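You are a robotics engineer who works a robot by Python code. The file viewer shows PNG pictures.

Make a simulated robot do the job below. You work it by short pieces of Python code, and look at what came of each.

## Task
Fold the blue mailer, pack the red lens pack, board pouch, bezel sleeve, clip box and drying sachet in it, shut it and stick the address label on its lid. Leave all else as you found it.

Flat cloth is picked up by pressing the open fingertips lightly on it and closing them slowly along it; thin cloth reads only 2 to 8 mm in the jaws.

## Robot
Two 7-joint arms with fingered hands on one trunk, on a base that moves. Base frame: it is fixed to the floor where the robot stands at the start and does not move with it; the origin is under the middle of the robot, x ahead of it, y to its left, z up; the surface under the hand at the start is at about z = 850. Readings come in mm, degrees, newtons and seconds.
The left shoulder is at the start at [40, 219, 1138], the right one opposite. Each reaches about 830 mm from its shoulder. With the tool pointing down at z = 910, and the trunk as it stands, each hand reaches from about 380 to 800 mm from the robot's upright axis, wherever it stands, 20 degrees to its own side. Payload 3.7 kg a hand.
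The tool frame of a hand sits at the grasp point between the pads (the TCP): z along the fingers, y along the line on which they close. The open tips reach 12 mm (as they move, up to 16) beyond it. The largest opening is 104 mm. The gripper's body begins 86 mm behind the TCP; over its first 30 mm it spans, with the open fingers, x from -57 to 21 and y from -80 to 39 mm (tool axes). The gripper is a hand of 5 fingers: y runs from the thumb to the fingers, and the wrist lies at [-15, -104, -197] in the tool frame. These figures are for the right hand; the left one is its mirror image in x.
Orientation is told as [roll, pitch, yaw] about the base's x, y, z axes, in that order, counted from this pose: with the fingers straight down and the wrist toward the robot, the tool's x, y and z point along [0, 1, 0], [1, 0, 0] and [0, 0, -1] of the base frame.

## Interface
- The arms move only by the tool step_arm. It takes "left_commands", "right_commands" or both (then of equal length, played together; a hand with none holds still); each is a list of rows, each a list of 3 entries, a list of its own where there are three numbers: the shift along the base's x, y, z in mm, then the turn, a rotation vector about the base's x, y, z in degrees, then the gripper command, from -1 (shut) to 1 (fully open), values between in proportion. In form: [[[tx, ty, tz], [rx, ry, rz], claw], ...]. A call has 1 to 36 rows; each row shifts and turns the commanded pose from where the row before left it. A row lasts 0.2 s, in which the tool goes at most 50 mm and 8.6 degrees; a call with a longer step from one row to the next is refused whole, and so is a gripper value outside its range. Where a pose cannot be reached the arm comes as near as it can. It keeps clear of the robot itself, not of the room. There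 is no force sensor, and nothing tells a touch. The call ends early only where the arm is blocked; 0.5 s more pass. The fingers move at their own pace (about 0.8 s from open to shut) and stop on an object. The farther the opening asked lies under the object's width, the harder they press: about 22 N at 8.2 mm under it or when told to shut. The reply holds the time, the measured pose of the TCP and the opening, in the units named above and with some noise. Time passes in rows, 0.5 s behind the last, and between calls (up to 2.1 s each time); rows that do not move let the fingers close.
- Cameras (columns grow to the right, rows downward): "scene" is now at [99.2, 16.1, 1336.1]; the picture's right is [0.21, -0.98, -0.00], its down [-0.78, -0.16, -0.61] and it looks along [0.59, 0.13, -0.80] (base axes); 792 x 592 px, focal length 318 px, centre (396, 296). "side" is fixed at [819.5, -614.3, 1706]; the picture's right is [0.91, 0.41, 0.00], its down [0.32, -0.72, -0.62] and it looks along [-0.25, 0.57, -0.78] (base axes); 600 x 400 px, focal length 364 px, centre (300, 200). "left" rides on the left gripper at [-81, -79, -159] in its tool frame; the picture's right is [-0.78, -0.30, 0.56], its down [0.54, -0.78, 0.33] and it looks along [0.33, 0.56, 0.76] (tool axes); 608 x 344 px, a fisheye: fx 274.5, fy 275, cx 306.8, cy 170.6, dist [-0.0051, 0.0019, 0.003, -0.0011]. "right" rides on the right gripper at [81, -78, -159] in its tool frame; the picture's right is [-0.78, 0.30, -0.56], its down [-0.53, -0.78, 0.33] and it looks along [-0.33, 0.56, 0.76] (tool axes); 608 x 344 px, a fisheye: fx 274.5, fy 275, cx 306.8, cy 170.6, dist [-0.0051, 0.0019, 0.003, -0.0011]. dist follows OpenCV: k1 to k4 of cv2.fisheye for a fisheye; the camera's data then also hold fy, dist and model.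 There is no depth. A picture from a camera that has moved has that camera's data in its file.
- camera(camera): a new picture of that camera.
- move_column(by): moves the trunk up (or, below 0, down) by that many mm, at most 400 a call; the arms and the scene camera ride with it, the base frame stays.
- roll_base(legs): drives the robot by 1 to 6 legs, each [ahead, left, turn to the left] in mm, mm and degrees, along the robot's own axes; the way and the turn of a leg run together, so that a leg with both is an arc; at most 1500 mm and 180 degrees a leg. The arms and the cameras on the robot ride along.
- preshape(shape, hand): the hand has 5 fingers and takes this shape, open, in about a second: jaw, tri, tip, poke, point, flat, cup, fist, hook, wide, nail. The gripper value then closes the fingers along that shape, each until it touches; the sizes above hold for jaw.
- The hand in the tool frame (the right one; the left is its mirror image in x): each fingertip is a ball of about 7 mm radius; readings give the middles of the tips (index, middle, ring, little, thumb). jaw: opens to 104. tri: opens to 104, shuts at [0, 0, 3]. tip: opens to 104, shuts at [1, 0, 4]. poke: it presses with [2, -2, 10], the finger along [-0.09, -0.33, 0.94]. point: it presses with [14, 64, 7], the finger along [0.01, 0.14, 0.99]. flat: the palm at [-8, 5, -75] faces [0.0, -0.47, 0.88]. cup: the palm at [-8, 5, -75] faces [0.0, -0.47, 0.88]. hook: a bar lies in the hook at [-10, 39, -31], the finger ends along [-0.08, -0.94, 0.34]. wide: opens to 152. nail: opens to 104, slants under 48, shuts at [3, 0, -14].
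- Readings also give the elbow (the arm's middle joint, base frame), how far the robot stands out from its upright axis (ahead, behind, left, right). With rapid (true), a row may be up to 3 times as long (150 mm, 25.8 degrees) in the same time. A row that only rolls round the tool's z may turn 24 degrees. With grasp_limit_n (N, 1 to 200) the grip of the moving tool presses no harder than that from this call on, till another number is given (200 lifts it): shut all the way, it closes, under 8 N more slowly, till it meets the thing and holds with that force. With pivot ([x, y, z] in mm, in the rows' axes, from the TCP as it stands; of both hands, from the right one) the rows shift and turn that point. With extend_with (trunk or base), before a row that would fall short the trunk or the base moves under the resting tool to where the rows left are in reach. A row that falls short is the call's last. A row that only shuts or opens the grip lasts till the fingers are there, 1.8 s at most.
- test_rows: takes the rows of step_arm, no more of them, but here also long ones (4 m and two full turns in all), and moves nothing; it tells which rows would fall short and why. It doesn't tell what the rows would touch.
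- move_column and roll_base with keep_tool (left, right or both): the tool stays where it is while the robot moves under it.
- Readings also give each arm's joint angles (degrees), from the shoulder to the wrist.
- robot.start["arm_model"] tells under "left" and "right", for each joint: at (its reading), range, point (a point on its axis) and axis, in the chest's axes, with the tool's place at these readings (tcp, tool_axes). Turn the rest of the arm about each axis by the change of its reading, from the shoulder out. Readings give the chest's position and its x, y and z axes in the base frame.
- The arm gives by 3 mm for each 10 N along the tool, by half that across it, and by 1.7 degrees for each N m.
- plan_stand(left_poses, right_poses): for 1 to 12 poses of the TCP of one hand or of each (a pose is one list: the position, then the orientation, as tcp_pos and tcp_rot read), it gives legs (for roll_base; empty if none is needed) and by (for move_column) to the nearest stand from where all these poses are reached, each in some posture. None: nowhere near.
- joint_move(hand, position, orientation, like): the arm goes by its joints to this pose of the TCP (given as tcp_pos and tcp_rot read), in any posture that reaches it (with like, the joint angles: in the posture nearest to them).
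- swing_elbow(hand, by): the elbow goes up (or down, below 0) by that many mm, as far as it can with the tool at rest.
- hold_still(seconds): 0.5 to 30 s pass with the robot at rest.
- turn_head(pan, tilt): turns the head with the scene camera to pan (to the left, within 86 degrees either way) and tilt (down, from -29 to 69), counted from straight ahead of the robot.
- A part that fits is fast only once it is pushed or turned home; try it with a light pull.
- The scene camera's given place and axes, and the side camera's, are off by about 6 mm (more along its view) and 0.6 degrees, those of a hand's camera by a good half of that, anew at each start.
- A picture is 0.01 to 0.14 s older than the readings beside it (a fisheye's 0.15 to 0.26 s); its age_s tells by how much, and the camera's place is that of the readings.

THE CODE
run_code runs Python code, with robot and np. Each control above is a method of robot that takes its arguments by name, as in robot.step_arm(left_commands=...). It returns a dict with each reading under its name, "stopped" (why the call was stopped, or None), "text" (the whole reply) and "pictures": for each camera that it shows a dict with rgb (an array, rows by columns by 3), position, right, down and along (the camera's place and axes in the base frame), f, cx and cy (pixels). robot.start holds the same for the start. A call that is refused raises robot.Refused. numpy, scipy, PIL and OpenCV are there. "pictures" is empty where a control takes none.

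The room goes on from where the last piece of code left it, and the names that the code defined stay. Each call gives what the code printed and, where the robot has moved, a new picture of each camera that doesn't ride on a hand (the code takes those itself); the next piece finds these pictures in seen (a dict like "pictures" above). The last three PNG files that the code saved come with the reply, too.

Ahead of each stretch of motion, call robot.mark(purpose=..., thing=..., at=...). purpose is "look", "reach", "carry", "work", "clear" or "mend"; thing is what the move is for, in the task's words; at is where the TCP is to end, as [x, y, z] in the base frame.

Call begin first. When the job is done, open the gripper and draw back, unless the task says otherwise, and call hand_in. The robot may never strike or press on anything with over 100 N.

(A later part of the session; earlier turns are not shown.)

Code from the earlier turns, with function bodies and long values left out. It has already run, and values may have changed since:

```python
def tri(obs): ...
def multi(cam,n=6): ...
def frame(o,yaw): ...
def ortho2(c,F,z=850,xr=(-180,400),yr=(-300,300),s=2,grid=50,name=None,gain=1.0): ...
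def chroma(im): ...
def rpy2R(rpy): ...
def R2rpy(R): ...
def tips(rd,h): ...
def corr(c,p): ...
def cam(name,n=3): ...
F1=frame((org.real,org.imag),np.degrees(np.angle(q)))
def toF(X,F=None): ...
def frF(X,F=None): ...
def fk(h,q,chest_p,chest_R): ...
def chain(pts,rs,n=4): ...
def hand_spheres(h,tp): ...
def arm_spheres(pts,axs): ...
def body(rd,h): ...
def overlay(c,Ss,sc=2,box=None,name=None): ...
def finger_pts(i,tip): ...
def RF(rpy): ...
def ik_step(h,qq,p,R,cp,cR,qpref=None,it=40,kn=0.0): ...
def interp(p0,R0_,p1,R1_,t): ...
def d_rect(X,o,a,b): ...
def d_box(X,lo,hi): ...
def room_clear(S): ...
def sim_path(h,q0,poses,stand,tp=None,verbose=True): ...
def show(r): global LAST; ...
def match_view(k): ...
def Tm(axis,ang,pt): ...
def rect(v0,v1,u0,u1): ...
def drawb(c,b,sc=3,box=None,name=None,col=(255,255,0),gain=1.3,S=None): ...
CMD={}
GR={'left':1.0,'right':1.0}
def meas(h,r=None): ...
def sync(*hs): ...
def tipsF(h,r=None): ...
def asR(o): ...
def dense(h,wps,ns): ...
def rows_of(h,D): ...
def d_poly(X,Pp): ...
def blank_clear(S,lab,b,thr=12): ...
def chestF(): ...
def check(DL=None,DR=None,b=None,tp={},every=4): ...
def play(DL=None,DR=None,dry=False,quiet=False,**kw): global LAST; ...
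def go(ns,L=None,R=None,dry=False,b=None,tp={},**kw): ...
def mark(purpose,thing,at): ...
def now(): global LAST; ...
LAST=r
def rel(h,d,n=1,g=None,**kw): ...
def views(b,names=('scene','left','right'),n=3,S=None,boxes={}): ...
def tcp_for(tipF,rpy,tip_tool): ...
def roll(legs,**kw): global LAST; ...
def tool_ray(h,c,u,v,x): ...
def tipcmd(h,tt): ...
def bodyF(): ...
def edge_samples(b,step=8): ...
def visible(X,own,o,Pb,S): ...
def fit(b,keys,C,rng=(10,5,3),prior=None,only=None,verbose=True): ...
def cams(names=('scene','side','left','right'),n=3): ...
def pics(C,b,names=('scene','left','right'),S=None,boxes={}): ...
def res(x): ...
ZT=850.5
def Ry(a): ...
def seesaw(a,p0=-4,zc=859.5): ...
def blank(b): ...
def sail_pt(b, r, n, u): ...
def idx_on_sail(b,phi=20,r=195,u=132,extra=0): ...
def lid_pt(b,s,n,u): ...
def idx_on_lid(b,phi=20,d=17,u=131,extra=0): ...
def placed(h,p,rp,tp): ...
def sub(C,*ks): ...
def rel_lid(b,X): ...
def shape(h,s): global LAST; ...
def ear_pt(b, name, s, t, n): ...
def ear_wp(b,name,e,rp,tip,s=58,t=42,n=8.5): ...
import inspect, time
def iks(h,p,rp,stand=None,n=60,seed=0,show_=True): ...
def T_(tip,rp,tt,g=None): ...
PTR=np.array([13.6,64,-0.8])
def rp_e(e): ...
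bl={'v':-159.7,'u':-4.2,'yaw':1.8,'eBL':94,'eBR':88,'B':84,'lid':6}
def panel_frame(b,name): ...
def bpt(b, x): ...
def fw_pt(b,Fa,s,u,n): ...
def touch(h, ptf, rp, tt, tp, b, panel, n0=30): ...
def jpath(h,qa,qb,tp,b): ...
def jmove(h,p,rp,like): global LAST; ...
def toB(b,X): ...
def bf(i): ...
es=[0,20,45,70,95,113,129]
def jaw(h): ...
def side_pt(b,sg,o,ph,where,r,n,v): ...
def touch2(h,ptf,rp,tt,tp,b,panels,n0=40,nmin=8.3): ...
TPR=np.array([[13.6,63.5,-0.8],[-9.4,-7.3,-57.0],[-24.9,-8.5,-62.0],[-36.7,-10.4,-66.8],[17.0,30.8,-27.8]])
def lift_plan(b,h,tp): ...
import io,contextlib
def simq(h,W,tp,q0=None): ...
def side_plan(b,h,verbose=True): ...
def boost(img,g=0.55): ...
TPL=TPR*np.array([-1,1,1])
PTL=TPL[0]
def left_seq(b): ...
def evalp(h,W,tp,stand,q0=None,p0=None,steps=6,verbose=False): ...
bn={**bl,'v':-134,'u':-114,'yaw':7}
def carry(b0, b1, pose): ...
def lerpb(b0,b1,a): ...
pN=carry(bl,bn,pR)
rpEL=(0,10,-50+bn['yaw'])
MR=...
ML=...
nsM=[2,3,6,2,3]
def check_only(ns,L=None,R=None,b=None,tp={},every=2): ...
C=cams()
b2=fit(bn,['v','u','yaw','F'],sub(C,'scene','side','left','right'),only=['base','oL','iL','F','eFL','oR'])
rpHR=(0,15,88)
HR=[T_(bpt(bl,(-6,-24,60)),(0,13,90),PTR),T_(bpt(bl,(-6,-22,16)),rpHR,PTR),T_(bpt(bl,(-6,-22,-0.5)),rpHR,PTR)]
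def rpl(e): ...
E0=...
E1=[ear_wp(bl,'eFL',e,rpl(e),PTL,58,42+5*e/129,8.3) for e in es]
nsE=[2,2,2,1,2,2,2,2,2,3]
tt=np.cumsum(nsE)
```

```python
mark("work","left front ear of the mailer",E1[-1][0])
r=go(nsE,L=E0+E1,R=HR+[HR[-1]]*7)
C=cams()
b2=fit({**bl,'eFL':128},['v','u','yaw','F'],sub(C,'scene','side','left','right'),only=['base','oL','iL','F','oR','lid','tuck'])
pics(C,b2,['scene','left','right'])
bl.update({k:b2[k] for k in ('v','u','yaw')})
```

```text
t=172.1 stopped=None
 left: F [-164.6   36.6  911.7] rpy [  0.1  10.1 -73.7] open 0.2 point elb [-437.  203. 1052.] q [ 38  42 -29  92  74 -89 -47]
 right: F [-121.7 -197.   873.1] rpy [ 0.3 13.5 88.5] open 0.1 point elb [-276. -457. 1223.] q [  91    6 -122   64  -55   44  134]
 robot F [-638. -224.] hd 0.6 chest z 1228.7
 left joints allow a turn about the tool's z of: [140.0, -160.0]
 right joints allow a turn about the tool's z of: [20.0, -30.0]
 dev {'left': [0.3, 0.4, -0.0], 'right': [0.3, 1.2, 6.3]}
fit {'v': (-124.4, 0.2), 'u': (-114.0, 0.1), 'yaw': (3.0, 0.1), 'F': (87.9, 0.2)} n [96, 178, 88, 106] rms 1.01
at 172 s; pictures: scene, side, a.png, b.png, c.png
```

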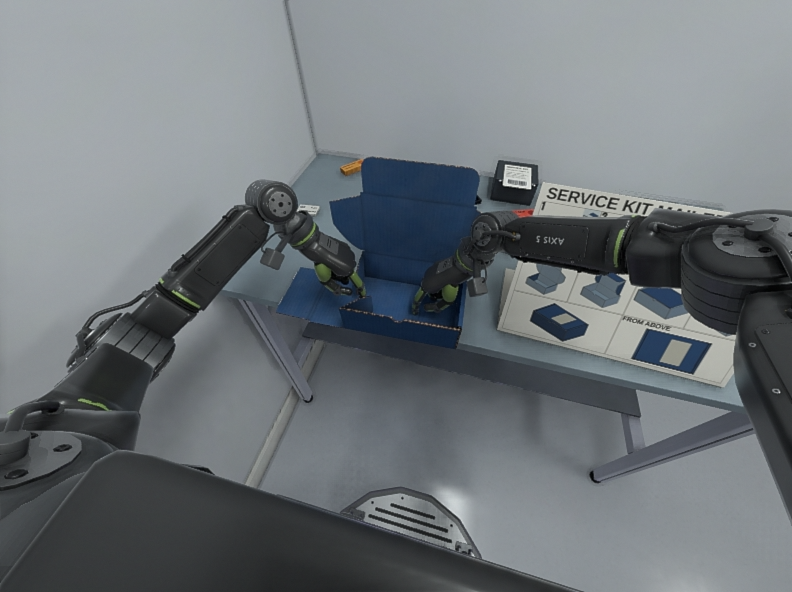

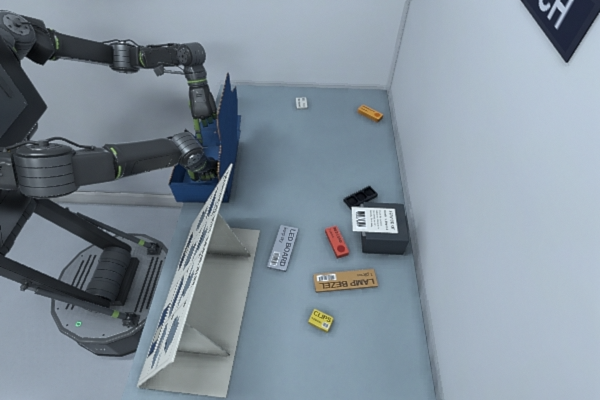

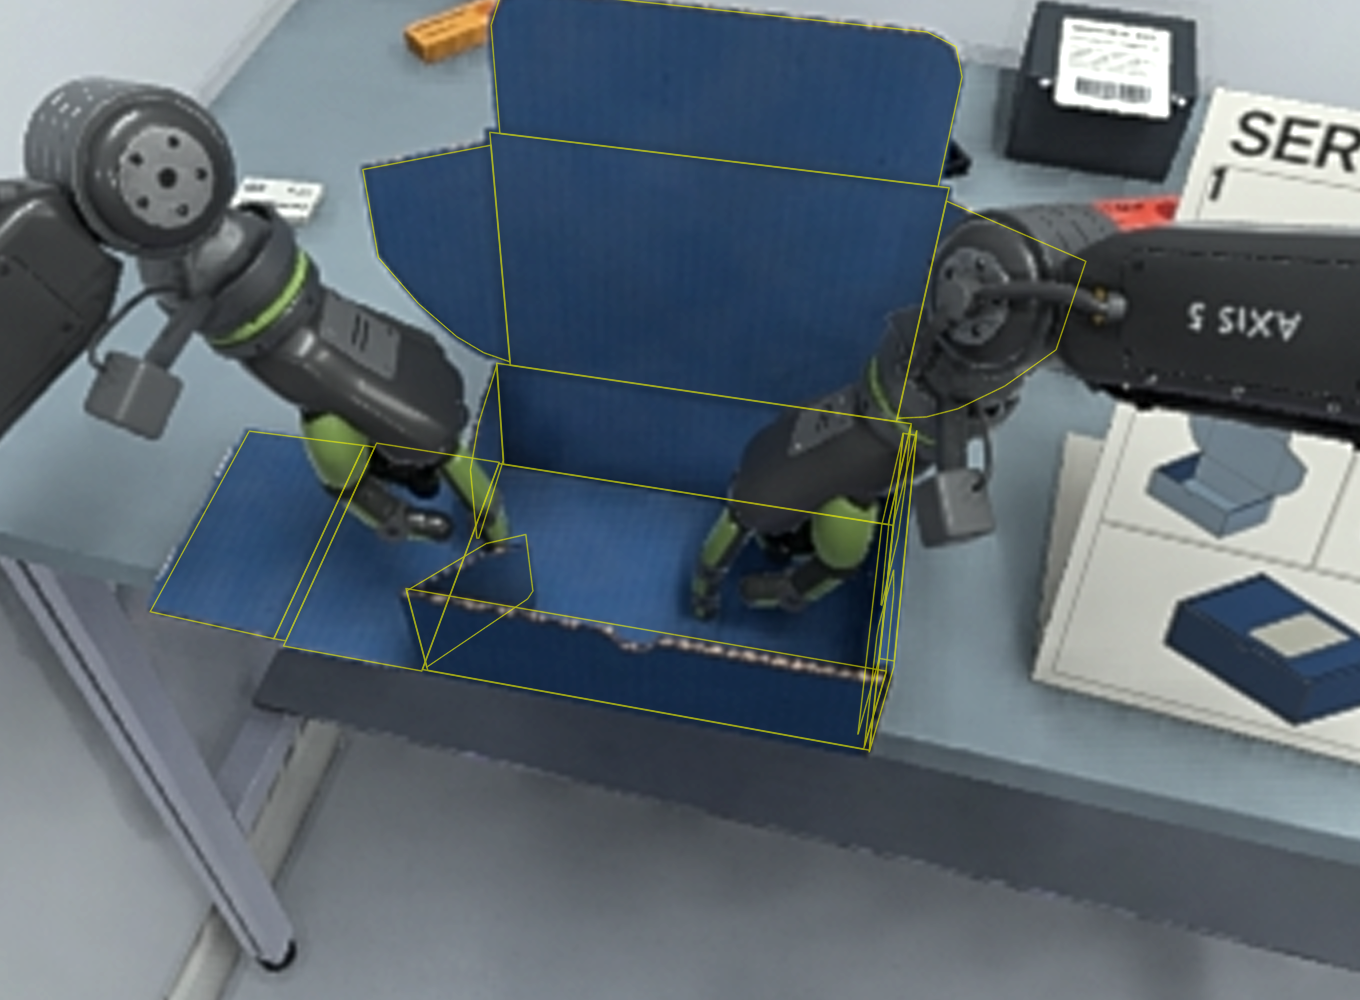

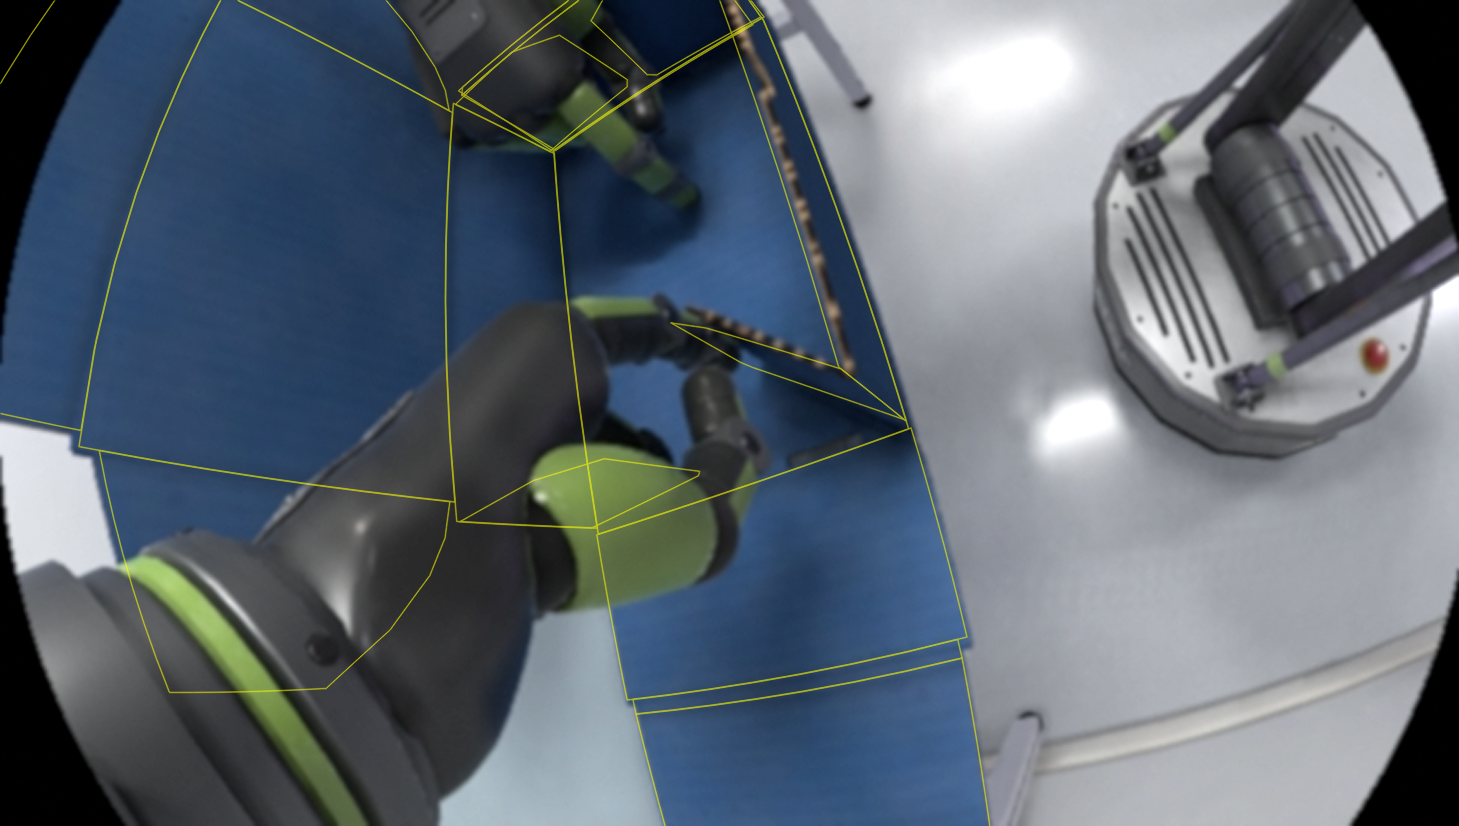

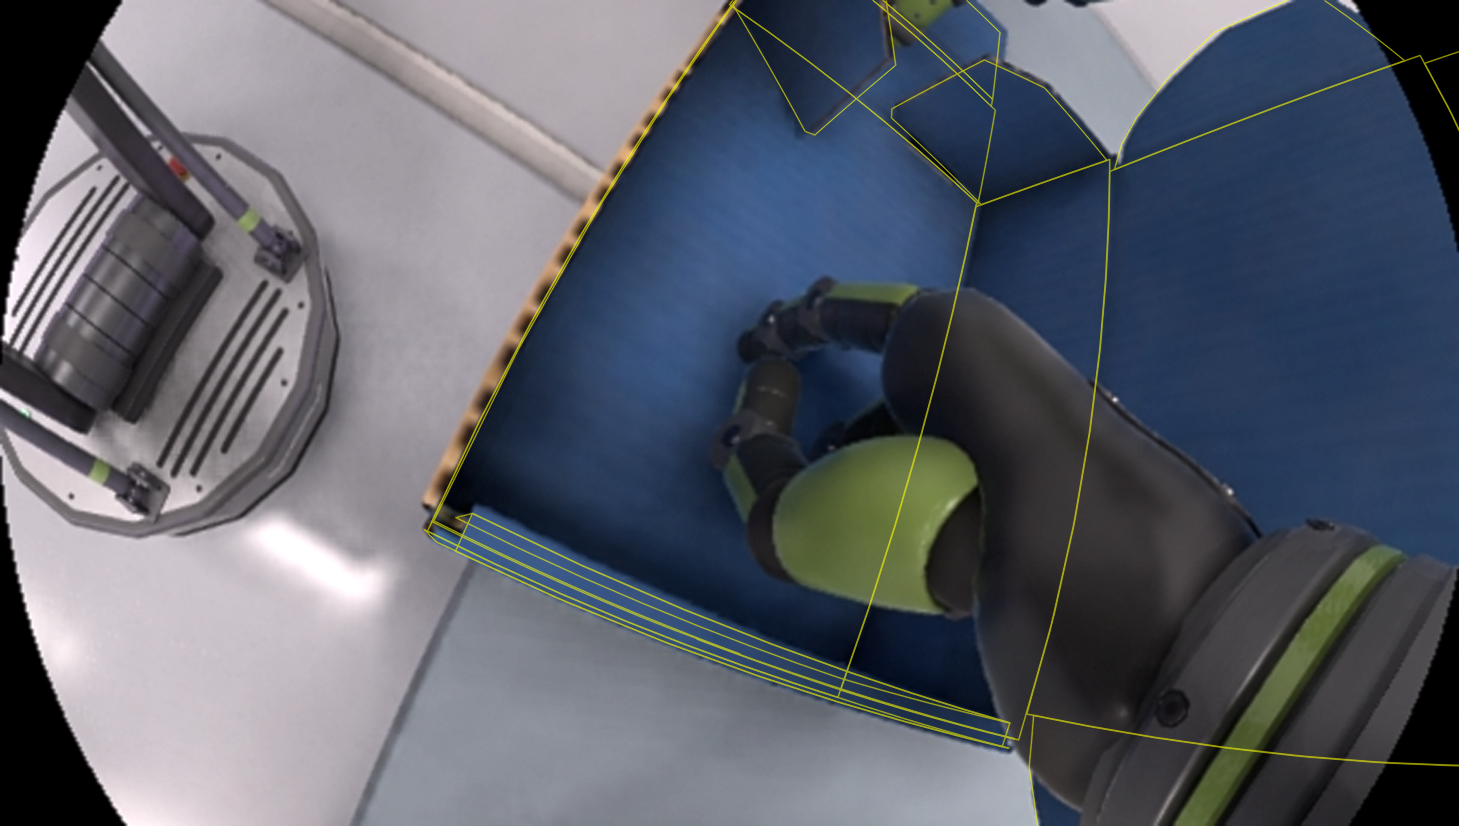

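```python
bl.update({'v':-126.0,'u':-113.8,'yaw':2.6,'F':86.5,'eFL':88})
WLl,_=lift_plan(bl,'left',TPL)
preL=(WLl[0][0]+np.array([-42,10,-6]),WLl[0][1])
Wr=[ear_wp(bl,'eFL',e,rpl(e),PTL,58,47,8.3) for e in (106,84)]
mid=[(np.array([-208,122,912.]),(0,-6,-56)),(np.array([-270,118,866.]),(0,-33,-38))]
nsL=[2,2,3,4,4]
go(nsL,L=Wr+mid+[preL],dry=True,b=lambda i:{**bl,'eFL':max(88,130-11*(i+1))})
with contextlib.redirect_stdout(io.StringIO()): WSl,StSl=side_plan(bl,'left')
WPl=T_(side_pt(bl,1,68,0,'o',70,8.3,-54),(0,-53,-56+bl['yaw']),PTL)
print(evalp('left',Wr+mid+[preL]+WLl+[WPl]+WSl,jaw('left')(0.2),(-638,-224,0.7,1227),verbose=True))
```

```text
0 [-219.2   92.4  781.9] 15.3 f0 {'oL': (0, 'f0'), 'sL': (3, 'f0'), 'iL': (6, 'f0')} {'table': 9}
16 [-217.8   94.6  802.5] 12.3 f0 {'oL': (0, 'f0'), 'sL': (2, 'f0'), 'iL': (5, 'f0')} {'table': 10}
34 [-213.6   91.5  826.2] 8.3 f0 {'oL': (0, 'f0'), 'sL': (0, 'f0'), 'iL': (3, 'f0')} {'table': 25}
52 [-207.    85.6  845.9] 8.3 f0 {'oL': (0, 'f0'), 'sL': (4, 'f0'), 'iL': (6, 'f0')} {'table': 36}
  row 0 left {'eFL': (2, 'f0')}
 check {} {'left': [-15, 12, 28, 73, 126, -66, -119], 'right': [90, 4, -123, 62, -55, 44, 135]}
 max step {'left_commands': (28, np.float64(8.1))}
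 test: ['every row is in reach']
    [-162.   58.  912.] [ -0.  10. -69.] [ 38  43 -28  89  73 -88 -47] elb [-445.  209. 1053.]
    [-169.   79.  912.] [  0.  10. -65.] [ 36  46 -26  91  74 -87 -45] elb [-460.  221. 1055.]
    [-208.  122.  912.] [ -0.  -6. -56.] [ 10  56  -5  97  90 -71 -50] elb [-555.  260. 1057.]
    [-270.  118.  866.] [  0. -33. -38.] [-26  36  23 105 105 -51 -73] elb [-700.  185.  992.]
    [-261.  102.  776.] [ -0. -58. -27.] [ -15   11   29   74  125  -66 -118] elb [-665.   66.  924.]
    [-219.   92.  782.] [ -0. -58. -27.] [  -9   11   26   72  123  -63 -116] elb [-636.   67.  920.]
    [-218.   95.  802.] [ -0. -58. -30.] [ -10   14   25   75  122  -63 -112] elb [-638.   80.  923.]
    [-214.   92.  826.] [  0. -57. -37.] [  -8   19   22   77  122  -66 -106] elb [-629.  106.  931.]
    [-207.   86.  846.] [ -0. -55. -45.] [  -5   24   19   76  121  -70 -101] elb [-610.  132.  941.]
    [-198.   76.  862.] [ -0. -53. -53.] [  0  28  14  74 120 -74 -97] elb [-584.  152.  951.]
    [-190.   67.  909.] [  0. -50. -61.] [  5  34  10  78 119 -77 -89] elb [-560.  176.  969.]
    [-167.   40.  949.] [  0. -46. -71.] [ 18  36   1  76 116 -83 -82] elb [-507.  186.  991.]
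    [-149.   11.  961.] [  0. -41. -80.] [ 30  35  -8  70 112 -88 -80] elb [-457.  177. 1011.]
    [-137.   -5.  949.] [  0. -35. -87.] [ 38  32 -15  63 107 -93 -83] elb [-422.  164. 1028.]
    [-136.  -16.  930.] [ -0. -32. -87.] [ 38  32 -17  64 104 -91 -83] elb [-422.  159. 1024.]
    [-136.  -17.  916.] [  0. -19. -87.] [ 39  33 -23  70  95 -89 -77] elb [-419.  164. 1031.]
    [-137.  -14.  903.] [  0.  -9. -87.] [ 41  34 -28  74  87 -88 -72] elb [-414.  166. 1037.]
    [-137.   -7.  891.] [  0.  -0. -87.] [ 43  34 -32  75  81 -88 -68] elb [-409.  166. 1043.]
    [-137.    1.  884.] [ -0.   6. -87.] [ 44  34 -35  76  77 -89 -66] elb [-405.  166. 1046.]
({'cl': {'Lwall': 49, 'table': -6}, 'mg': 22, 'err': 0, 'j6': 51}, array([ 44.27373224,  33.90557337, -34.8341389 ,  76.40442494,  76.72952418, -88.95722248, -65.776334  ]))
at 172 s; pictures: scene, side
```

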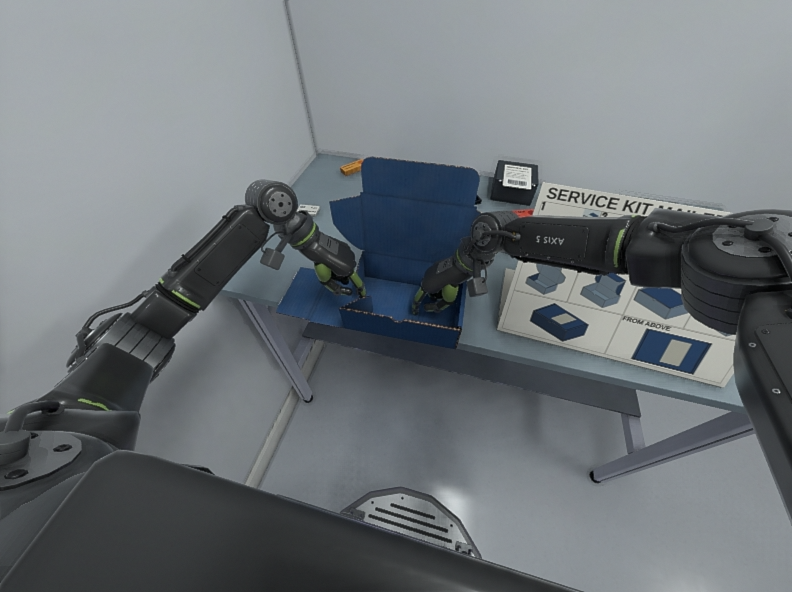

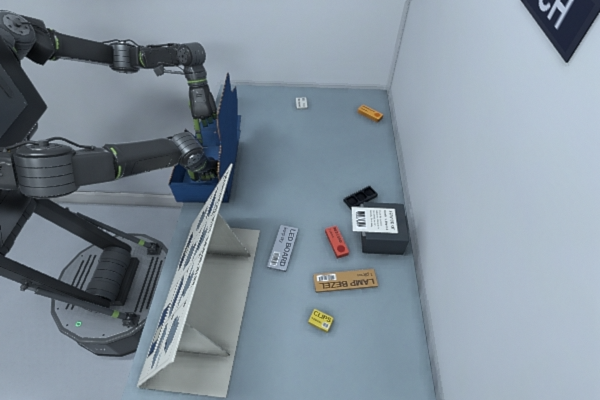

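```python
mark("reach","left side flap of the mailer",preL[0])
r=go(nsL,L=Wr+mid+[preL])
C=cams()
b2=fit(bl,['v','u','yaw','F'],sub(C,'scene','side','right'),only=['base','oL','iL','F','oR'])
pics(C,b2,['scene','left','right'])
print(toB(b2,tipsF('left')[0]).round(1),tipsF('left')[0].round(1))
```

```text
t=175.7 stopped=None
 left: F [-261.8  103.2  775.8] rpy [  0.2 -58.2 -27.5] open 95.8 point elb [-664.   58.  921.] q [ -15   10   31   75  123  -68 -117]
 right: F [-121.9 -196.5  874. ] rpy [ 0.1 13.4 88.2] open 0.1 point elb [-278. -454. 1221.] q [  91    6 -122   64  -55   44  134]
 robot F [-638. -224.] hd 0.7 chest z 1225.1
 left joints allow a turn about the tool's z of: [100.0, -120.0]
 dev {'left': [-0.6, 0.7, -0.1], 'right': [0.1, 1.8, 7.2]}
fit {'v': (-122.2, 0.2), 'u': (-110.4, 0.1), 'yaw': (2.7, 0.1), 'F': (87.4, 0.2)} n [73, 123, 113] rms 0.77
[-107.4  191.1  -22.9] [-238.5   75.5  828.6]
at 176 s; pictures: scene, side, a.png, b.png, c.png
```

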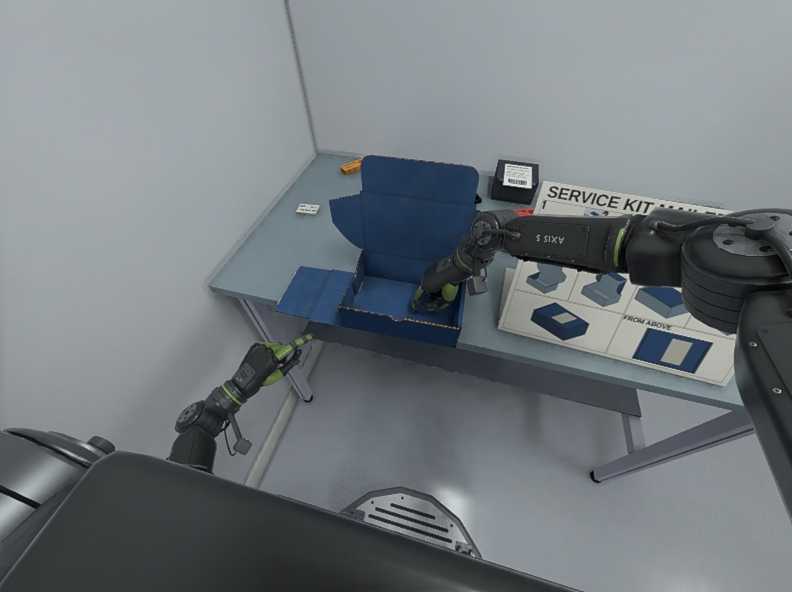

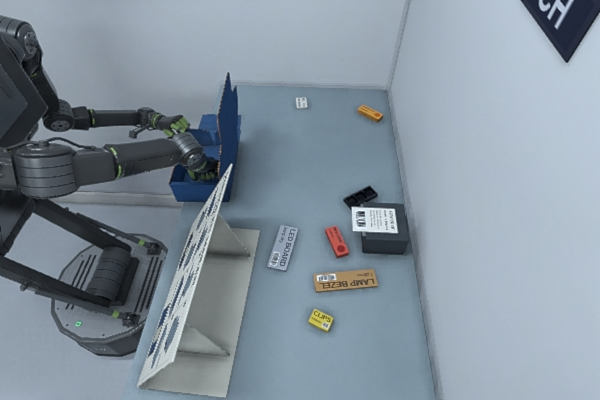

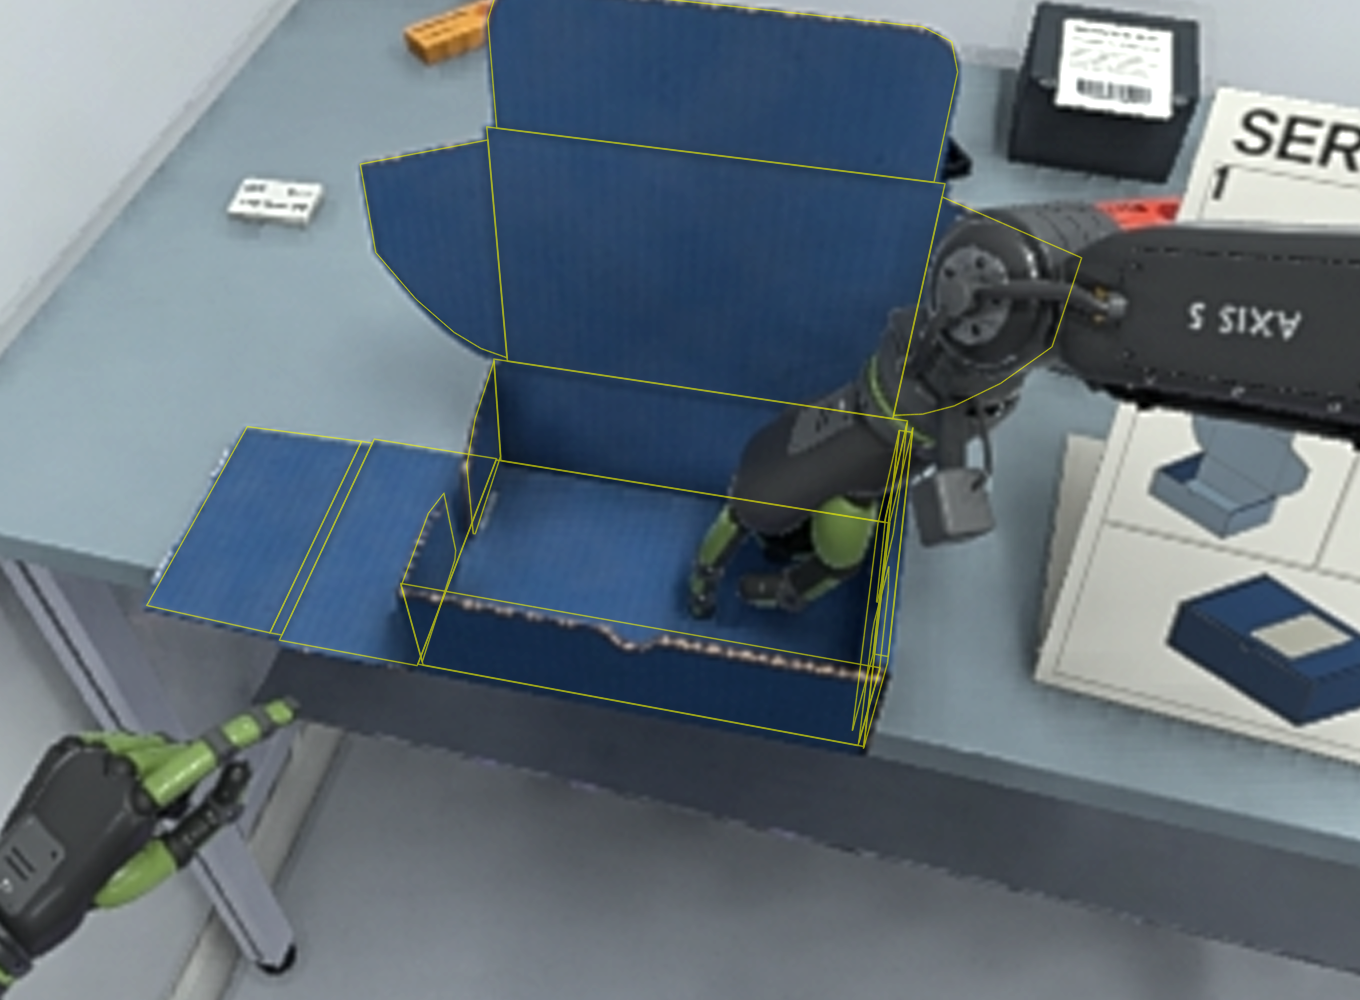

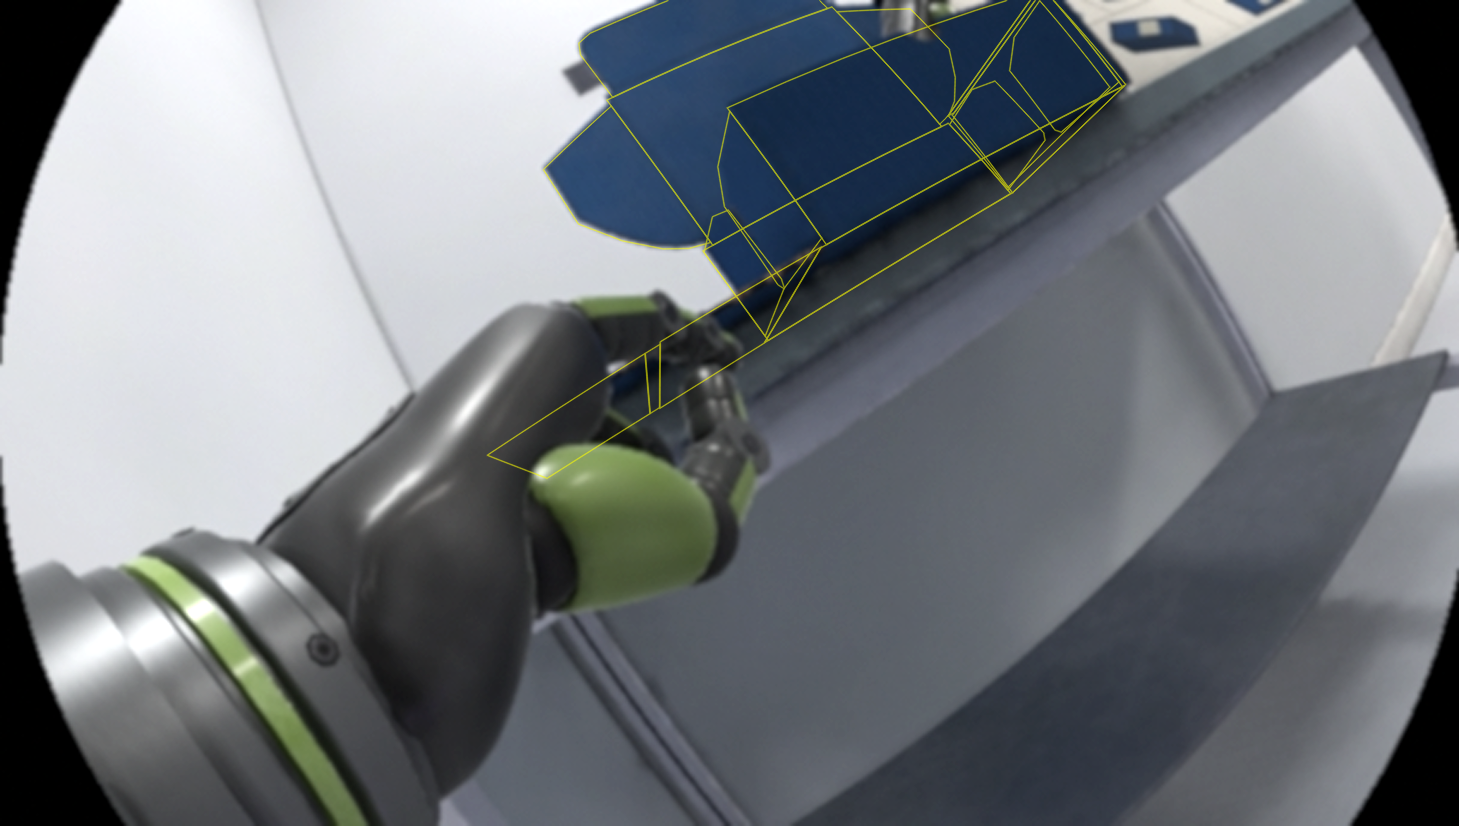

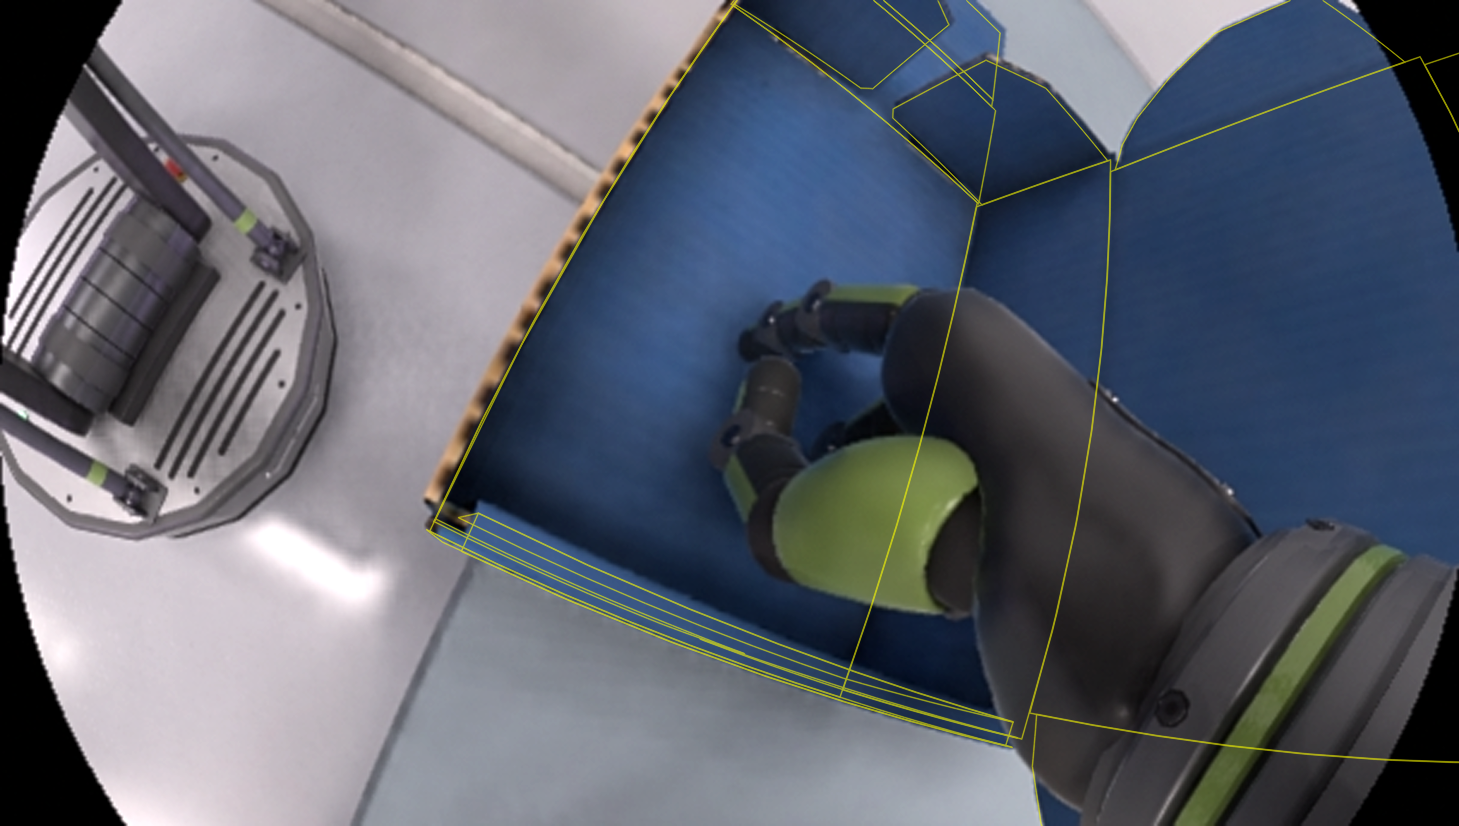

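```python
for nm in ('scene','side','right','left'):
    print(nm,end=' '); 
    try: fit(bl,['v','u','yaw'],sub(C,nm),only=['base','oL','iL','sL'] if nm!='right' else ['base','oL','iL','sL','F','oR'])
    except Exception as e: print(e)
ortho2(C['scene'],F1,851,(-260,-20),(-60,200),4,20,'a.png',1.4)
ortho2(C['side'],F1,851,(-260,-20),(-60,200),4,20,'b.png',1.4)
```

```text
scene fit {'v': (-124.6, 2.3), 'u': (-108.8, 0.6), 'yaw': (2.8, 0.6)} n [49] rms 0.08
side fit {'v': (-125.8, 0.8), 'u': (-110.0, 1.1), 'yaw': (3.0, 0.3)} n [72] rms 0.3
right fit {'v': (-121.5, 0.2), 'u': (-110.5, 0.1), 'yaw': (2.4, 0.1)} n [102] rms 0.54
left fit {'v': (-270.6, 3.5), 'u': (-108.9, 1.9), 'yaw': (0.4, 1.6)} n [15] rms 2.01
at 176 s; pictures: a.png, b.png
```

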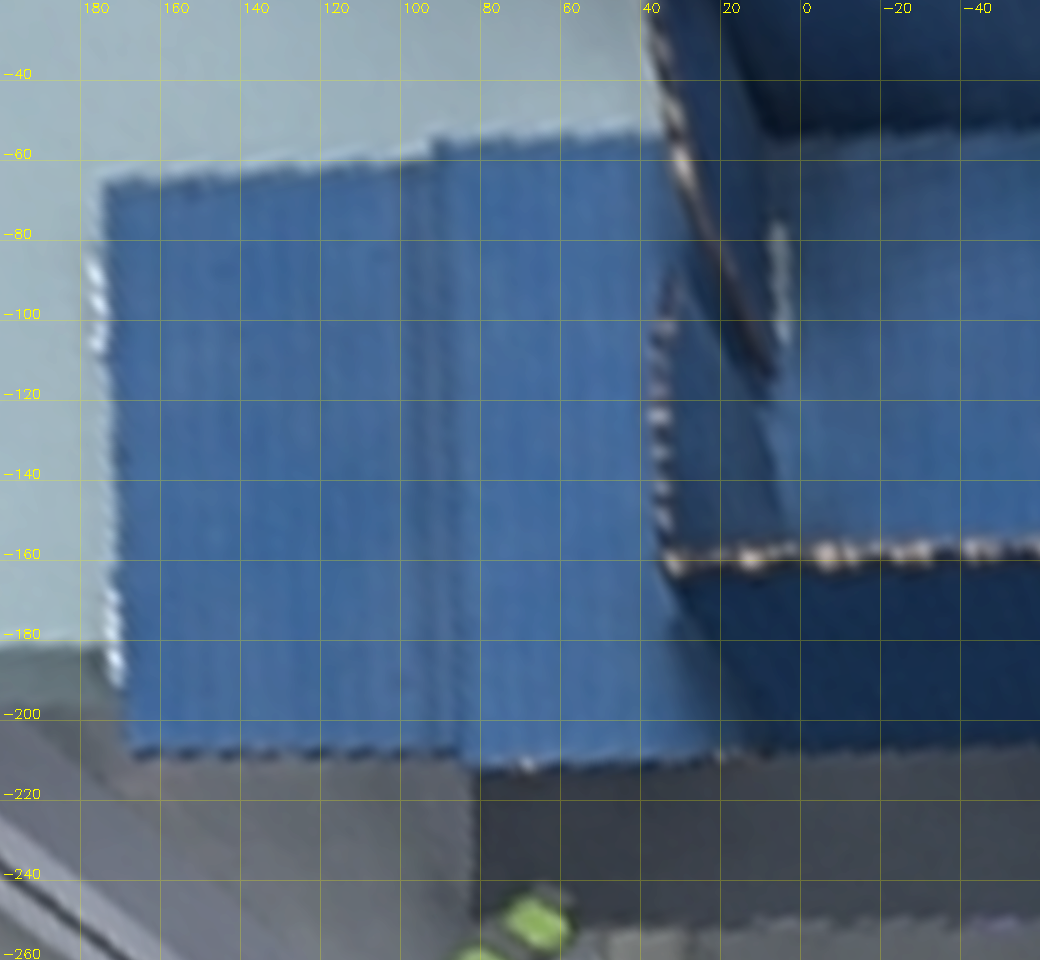

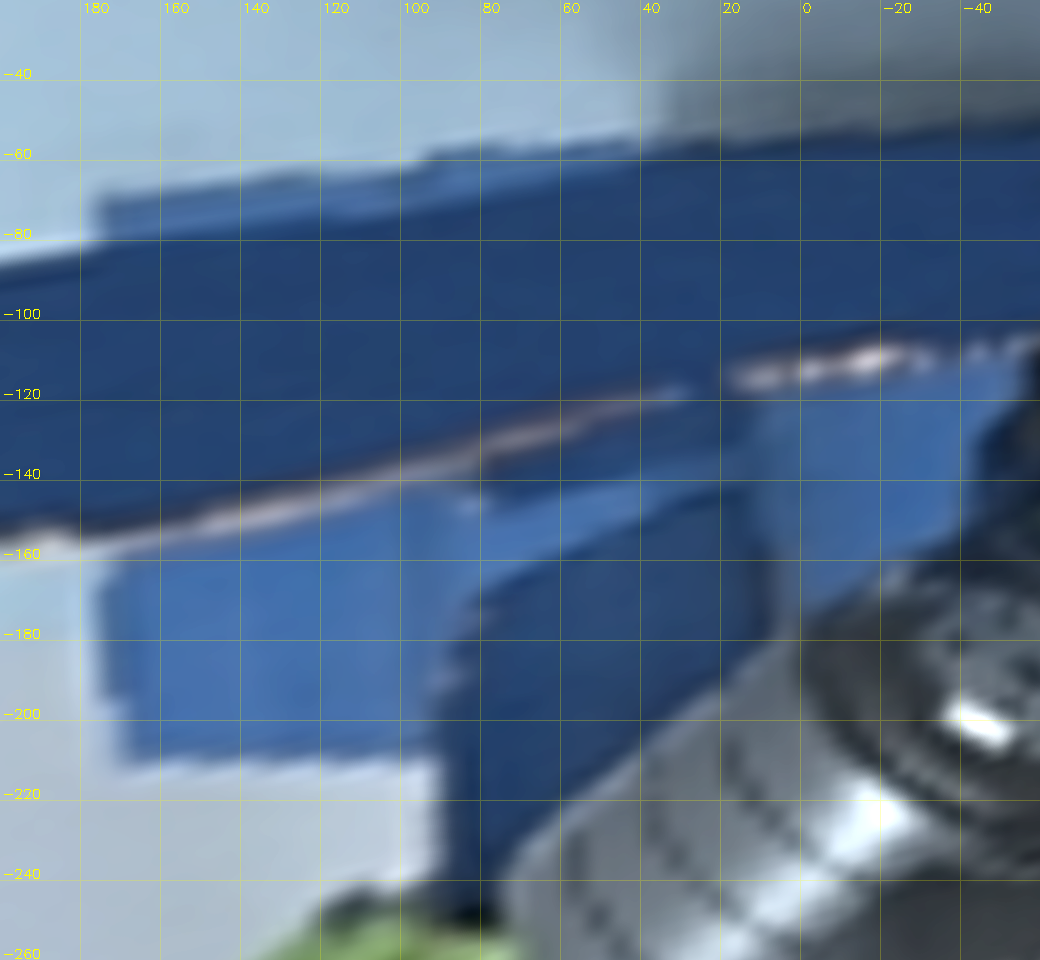

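```python
bl.update({'v':-125.0,'u':-110.0,'yaw':2.8,'eFL':89})
WLl,_=lift_plan(bl,'left',TPL)
WSl,StSl=side_plan(bl,'left')
WPl=T_(side_pt(bl,1,68,0,'o',70,8.3,-58),(0,-53,-54+bl['yaw']),PTL)
JL=jaw('left')
for w in [(WPl[0],WPl[1],1)]+WSl[:3]:
    S,lab=placed('left',w[0],w[1],JL(w[2])); d=d_box(S[:,:3],[-180,-1100,822],[480,360,ZT])-S[:,3]; print(round(d.min()),lab[d.argmin()],(asR(w[1])@JL(w[2])[4]+w[0]).round())
save_c=dict(CMD); save_g=dict(GR)
CMD['left']=(WPl[0],asR(WPl[1])); D=dense('left',WSl,[2]*9); CMD.update(save_c)
for i,(p,R,g) in enumerate(D[:6]):
    S,lab=placed('left',p,R,JL(g)); d=d_box(S[:,:3],[-180,-1100,822],[480,360,ZT])-S[:,3]; print(i,round(d.min()),lab[d.argmin()])
pr,Rr=meas('right'); SR,_=placed('right',pr,Rr,LAST['right_fingertips'])
print([round((np.linalg.norm(placed('left',p,R,JL(g))[0][:,None,:3]-SR[None,:,:3],axis=2)-placed('left',p,R,JL(g))[0][:,None,3]-SR[None,:,3]).min()) for p,R,g in D])
print([blank_clear(SR,_,{**bl,'oL':90,'iL':a},60).get('iL') for a in (60,90,120)])
```

```text
0 [-218.9   95.9  781.9] 15.3 f0 {'oL': (0, 'f0'), 'sL': (3, 'f0'), 'iL': (6, 'f0')} {'table': 8}
16 [-217.5   98.1  802.5] 12.3 f0 {'oL': (0, 'f0'), 'sL': (2, 'f0'), 'iL': (5, 'f0')} {'table': 10}
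34 [-213.4   95.   826.2] 8.3 f0 {'oL': (0, 'f0'), 'sL': (0, 'f0'), 'iL': (3, 'f0')} {'table': 25}
52 [-206.6   89.1  845.9] 8.3 f0 {'oL': (0, 'f0'), 'sL': (4, 'f0'), 'iL': (6, 'f0')} {'table': 36}
76 6 [-189.7   70.8  908.7] 8.3 f0
85 22 [-166.7   43.9  948.7] 8.3 f0
90 38 [-148.1   14.5  960.7] 8.3 f0
90 63 [-136.3   -1.5  948.9] 8.8 f1
90 88 [-135.8  -12.4  929.7] pitch -32 w 76 g 0.18
90 112 [-135.7  -13.6  915.6] pitch -19 w 70 g 0.05
90 135 [-135.9  -10.4  902.6] pitch -9 w 58 g -0.17
90 158 [-136.2   -3.6  891.3] pitch 0 w 43 g -0.47
90 178 [-136.6    4.4  884.5] pitch 6 w 26 g -0.79
38 f4 [-225.  106.  813.]
22 f4 [-204.   97.  868.]
57 f4 [-176.   70.  915.]
73 f4 [-153.   42.  931.]
0 27 f4
1 22 f4
2 38 f4
3 57 f4
4 67 f4
5 73 f4
[168, 164, 157, 147, 134, 122, 110, 98, 87, 78, 73, 71, 73, 75, 74, 74, 76, 81]
[None, (60, 'f0'), None]
at 176 s; pictures: none, as the robot has not moved
```

```python
mark("work","left side wall of the mailer",WPl[0])
HP=T_(bpt({**bl,'v':-128.2,'u':-113.6,'yaw':2.1},(-6,-22,-2.5)),rpHR,PTR)
r=go([3,1,2,2,2,2],L=[(WLl[0][0]+np.array([-1,0,-8]),WLl[0][1])]+WLl+[WPl],R=[HP]*6)
C=cams()
b2=fit({**bl,'oL':66},['v','u','yaw','oL','iL'],sub(C,'scene','side'),only=['base','oL','iL','F','oR','lid','tuck','wL'])
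pics(C,b2,['scene','left','right'])
print(toB(b2,tipsF('left')[0]).round(1),LAST['left_fingertips'][0])
```

```text
t=178.6 stopped=None
 left: F [-200.9   78.7  862.8] rpy [  0.  -53.1 -50.8] open 0.0 point elb [-597.  140.  944.] q [ -3  26  18  78 118 -73 -96]
 right: F [-122.  -195.5  872.6] rpy [ 0.2 12.9 88.2] open 0.1 point elb [-277. -457. 1220.] q [  91    6 -122   64  -54   44  134]
 robot F [-638. -224.] hd 0.7 chest z 1225.4
 left joints allow a turn about the tool's z of: [110.0, -60.0]
 right joints allow a turn about the tool's z of: [20.0, -40.0]
 dev {'left': [2.5, -0.0, 0.7], 'right': [0.0, 2.7, 7.8]}
fit {'v': (-125.3, 0.3), 'u': (-111.0, 0.4), 'yaw': (2.4, 0.1), 'oL': (71.2, 0.8), 'iL': (3.2, 1.8)} n [126, 204] rms 0.42
[-55.4 152.6  63.3] [-14.3, 65.2, 0.3]
at 179 s; pictures: scene, side, a.png, b.png, c.png
```

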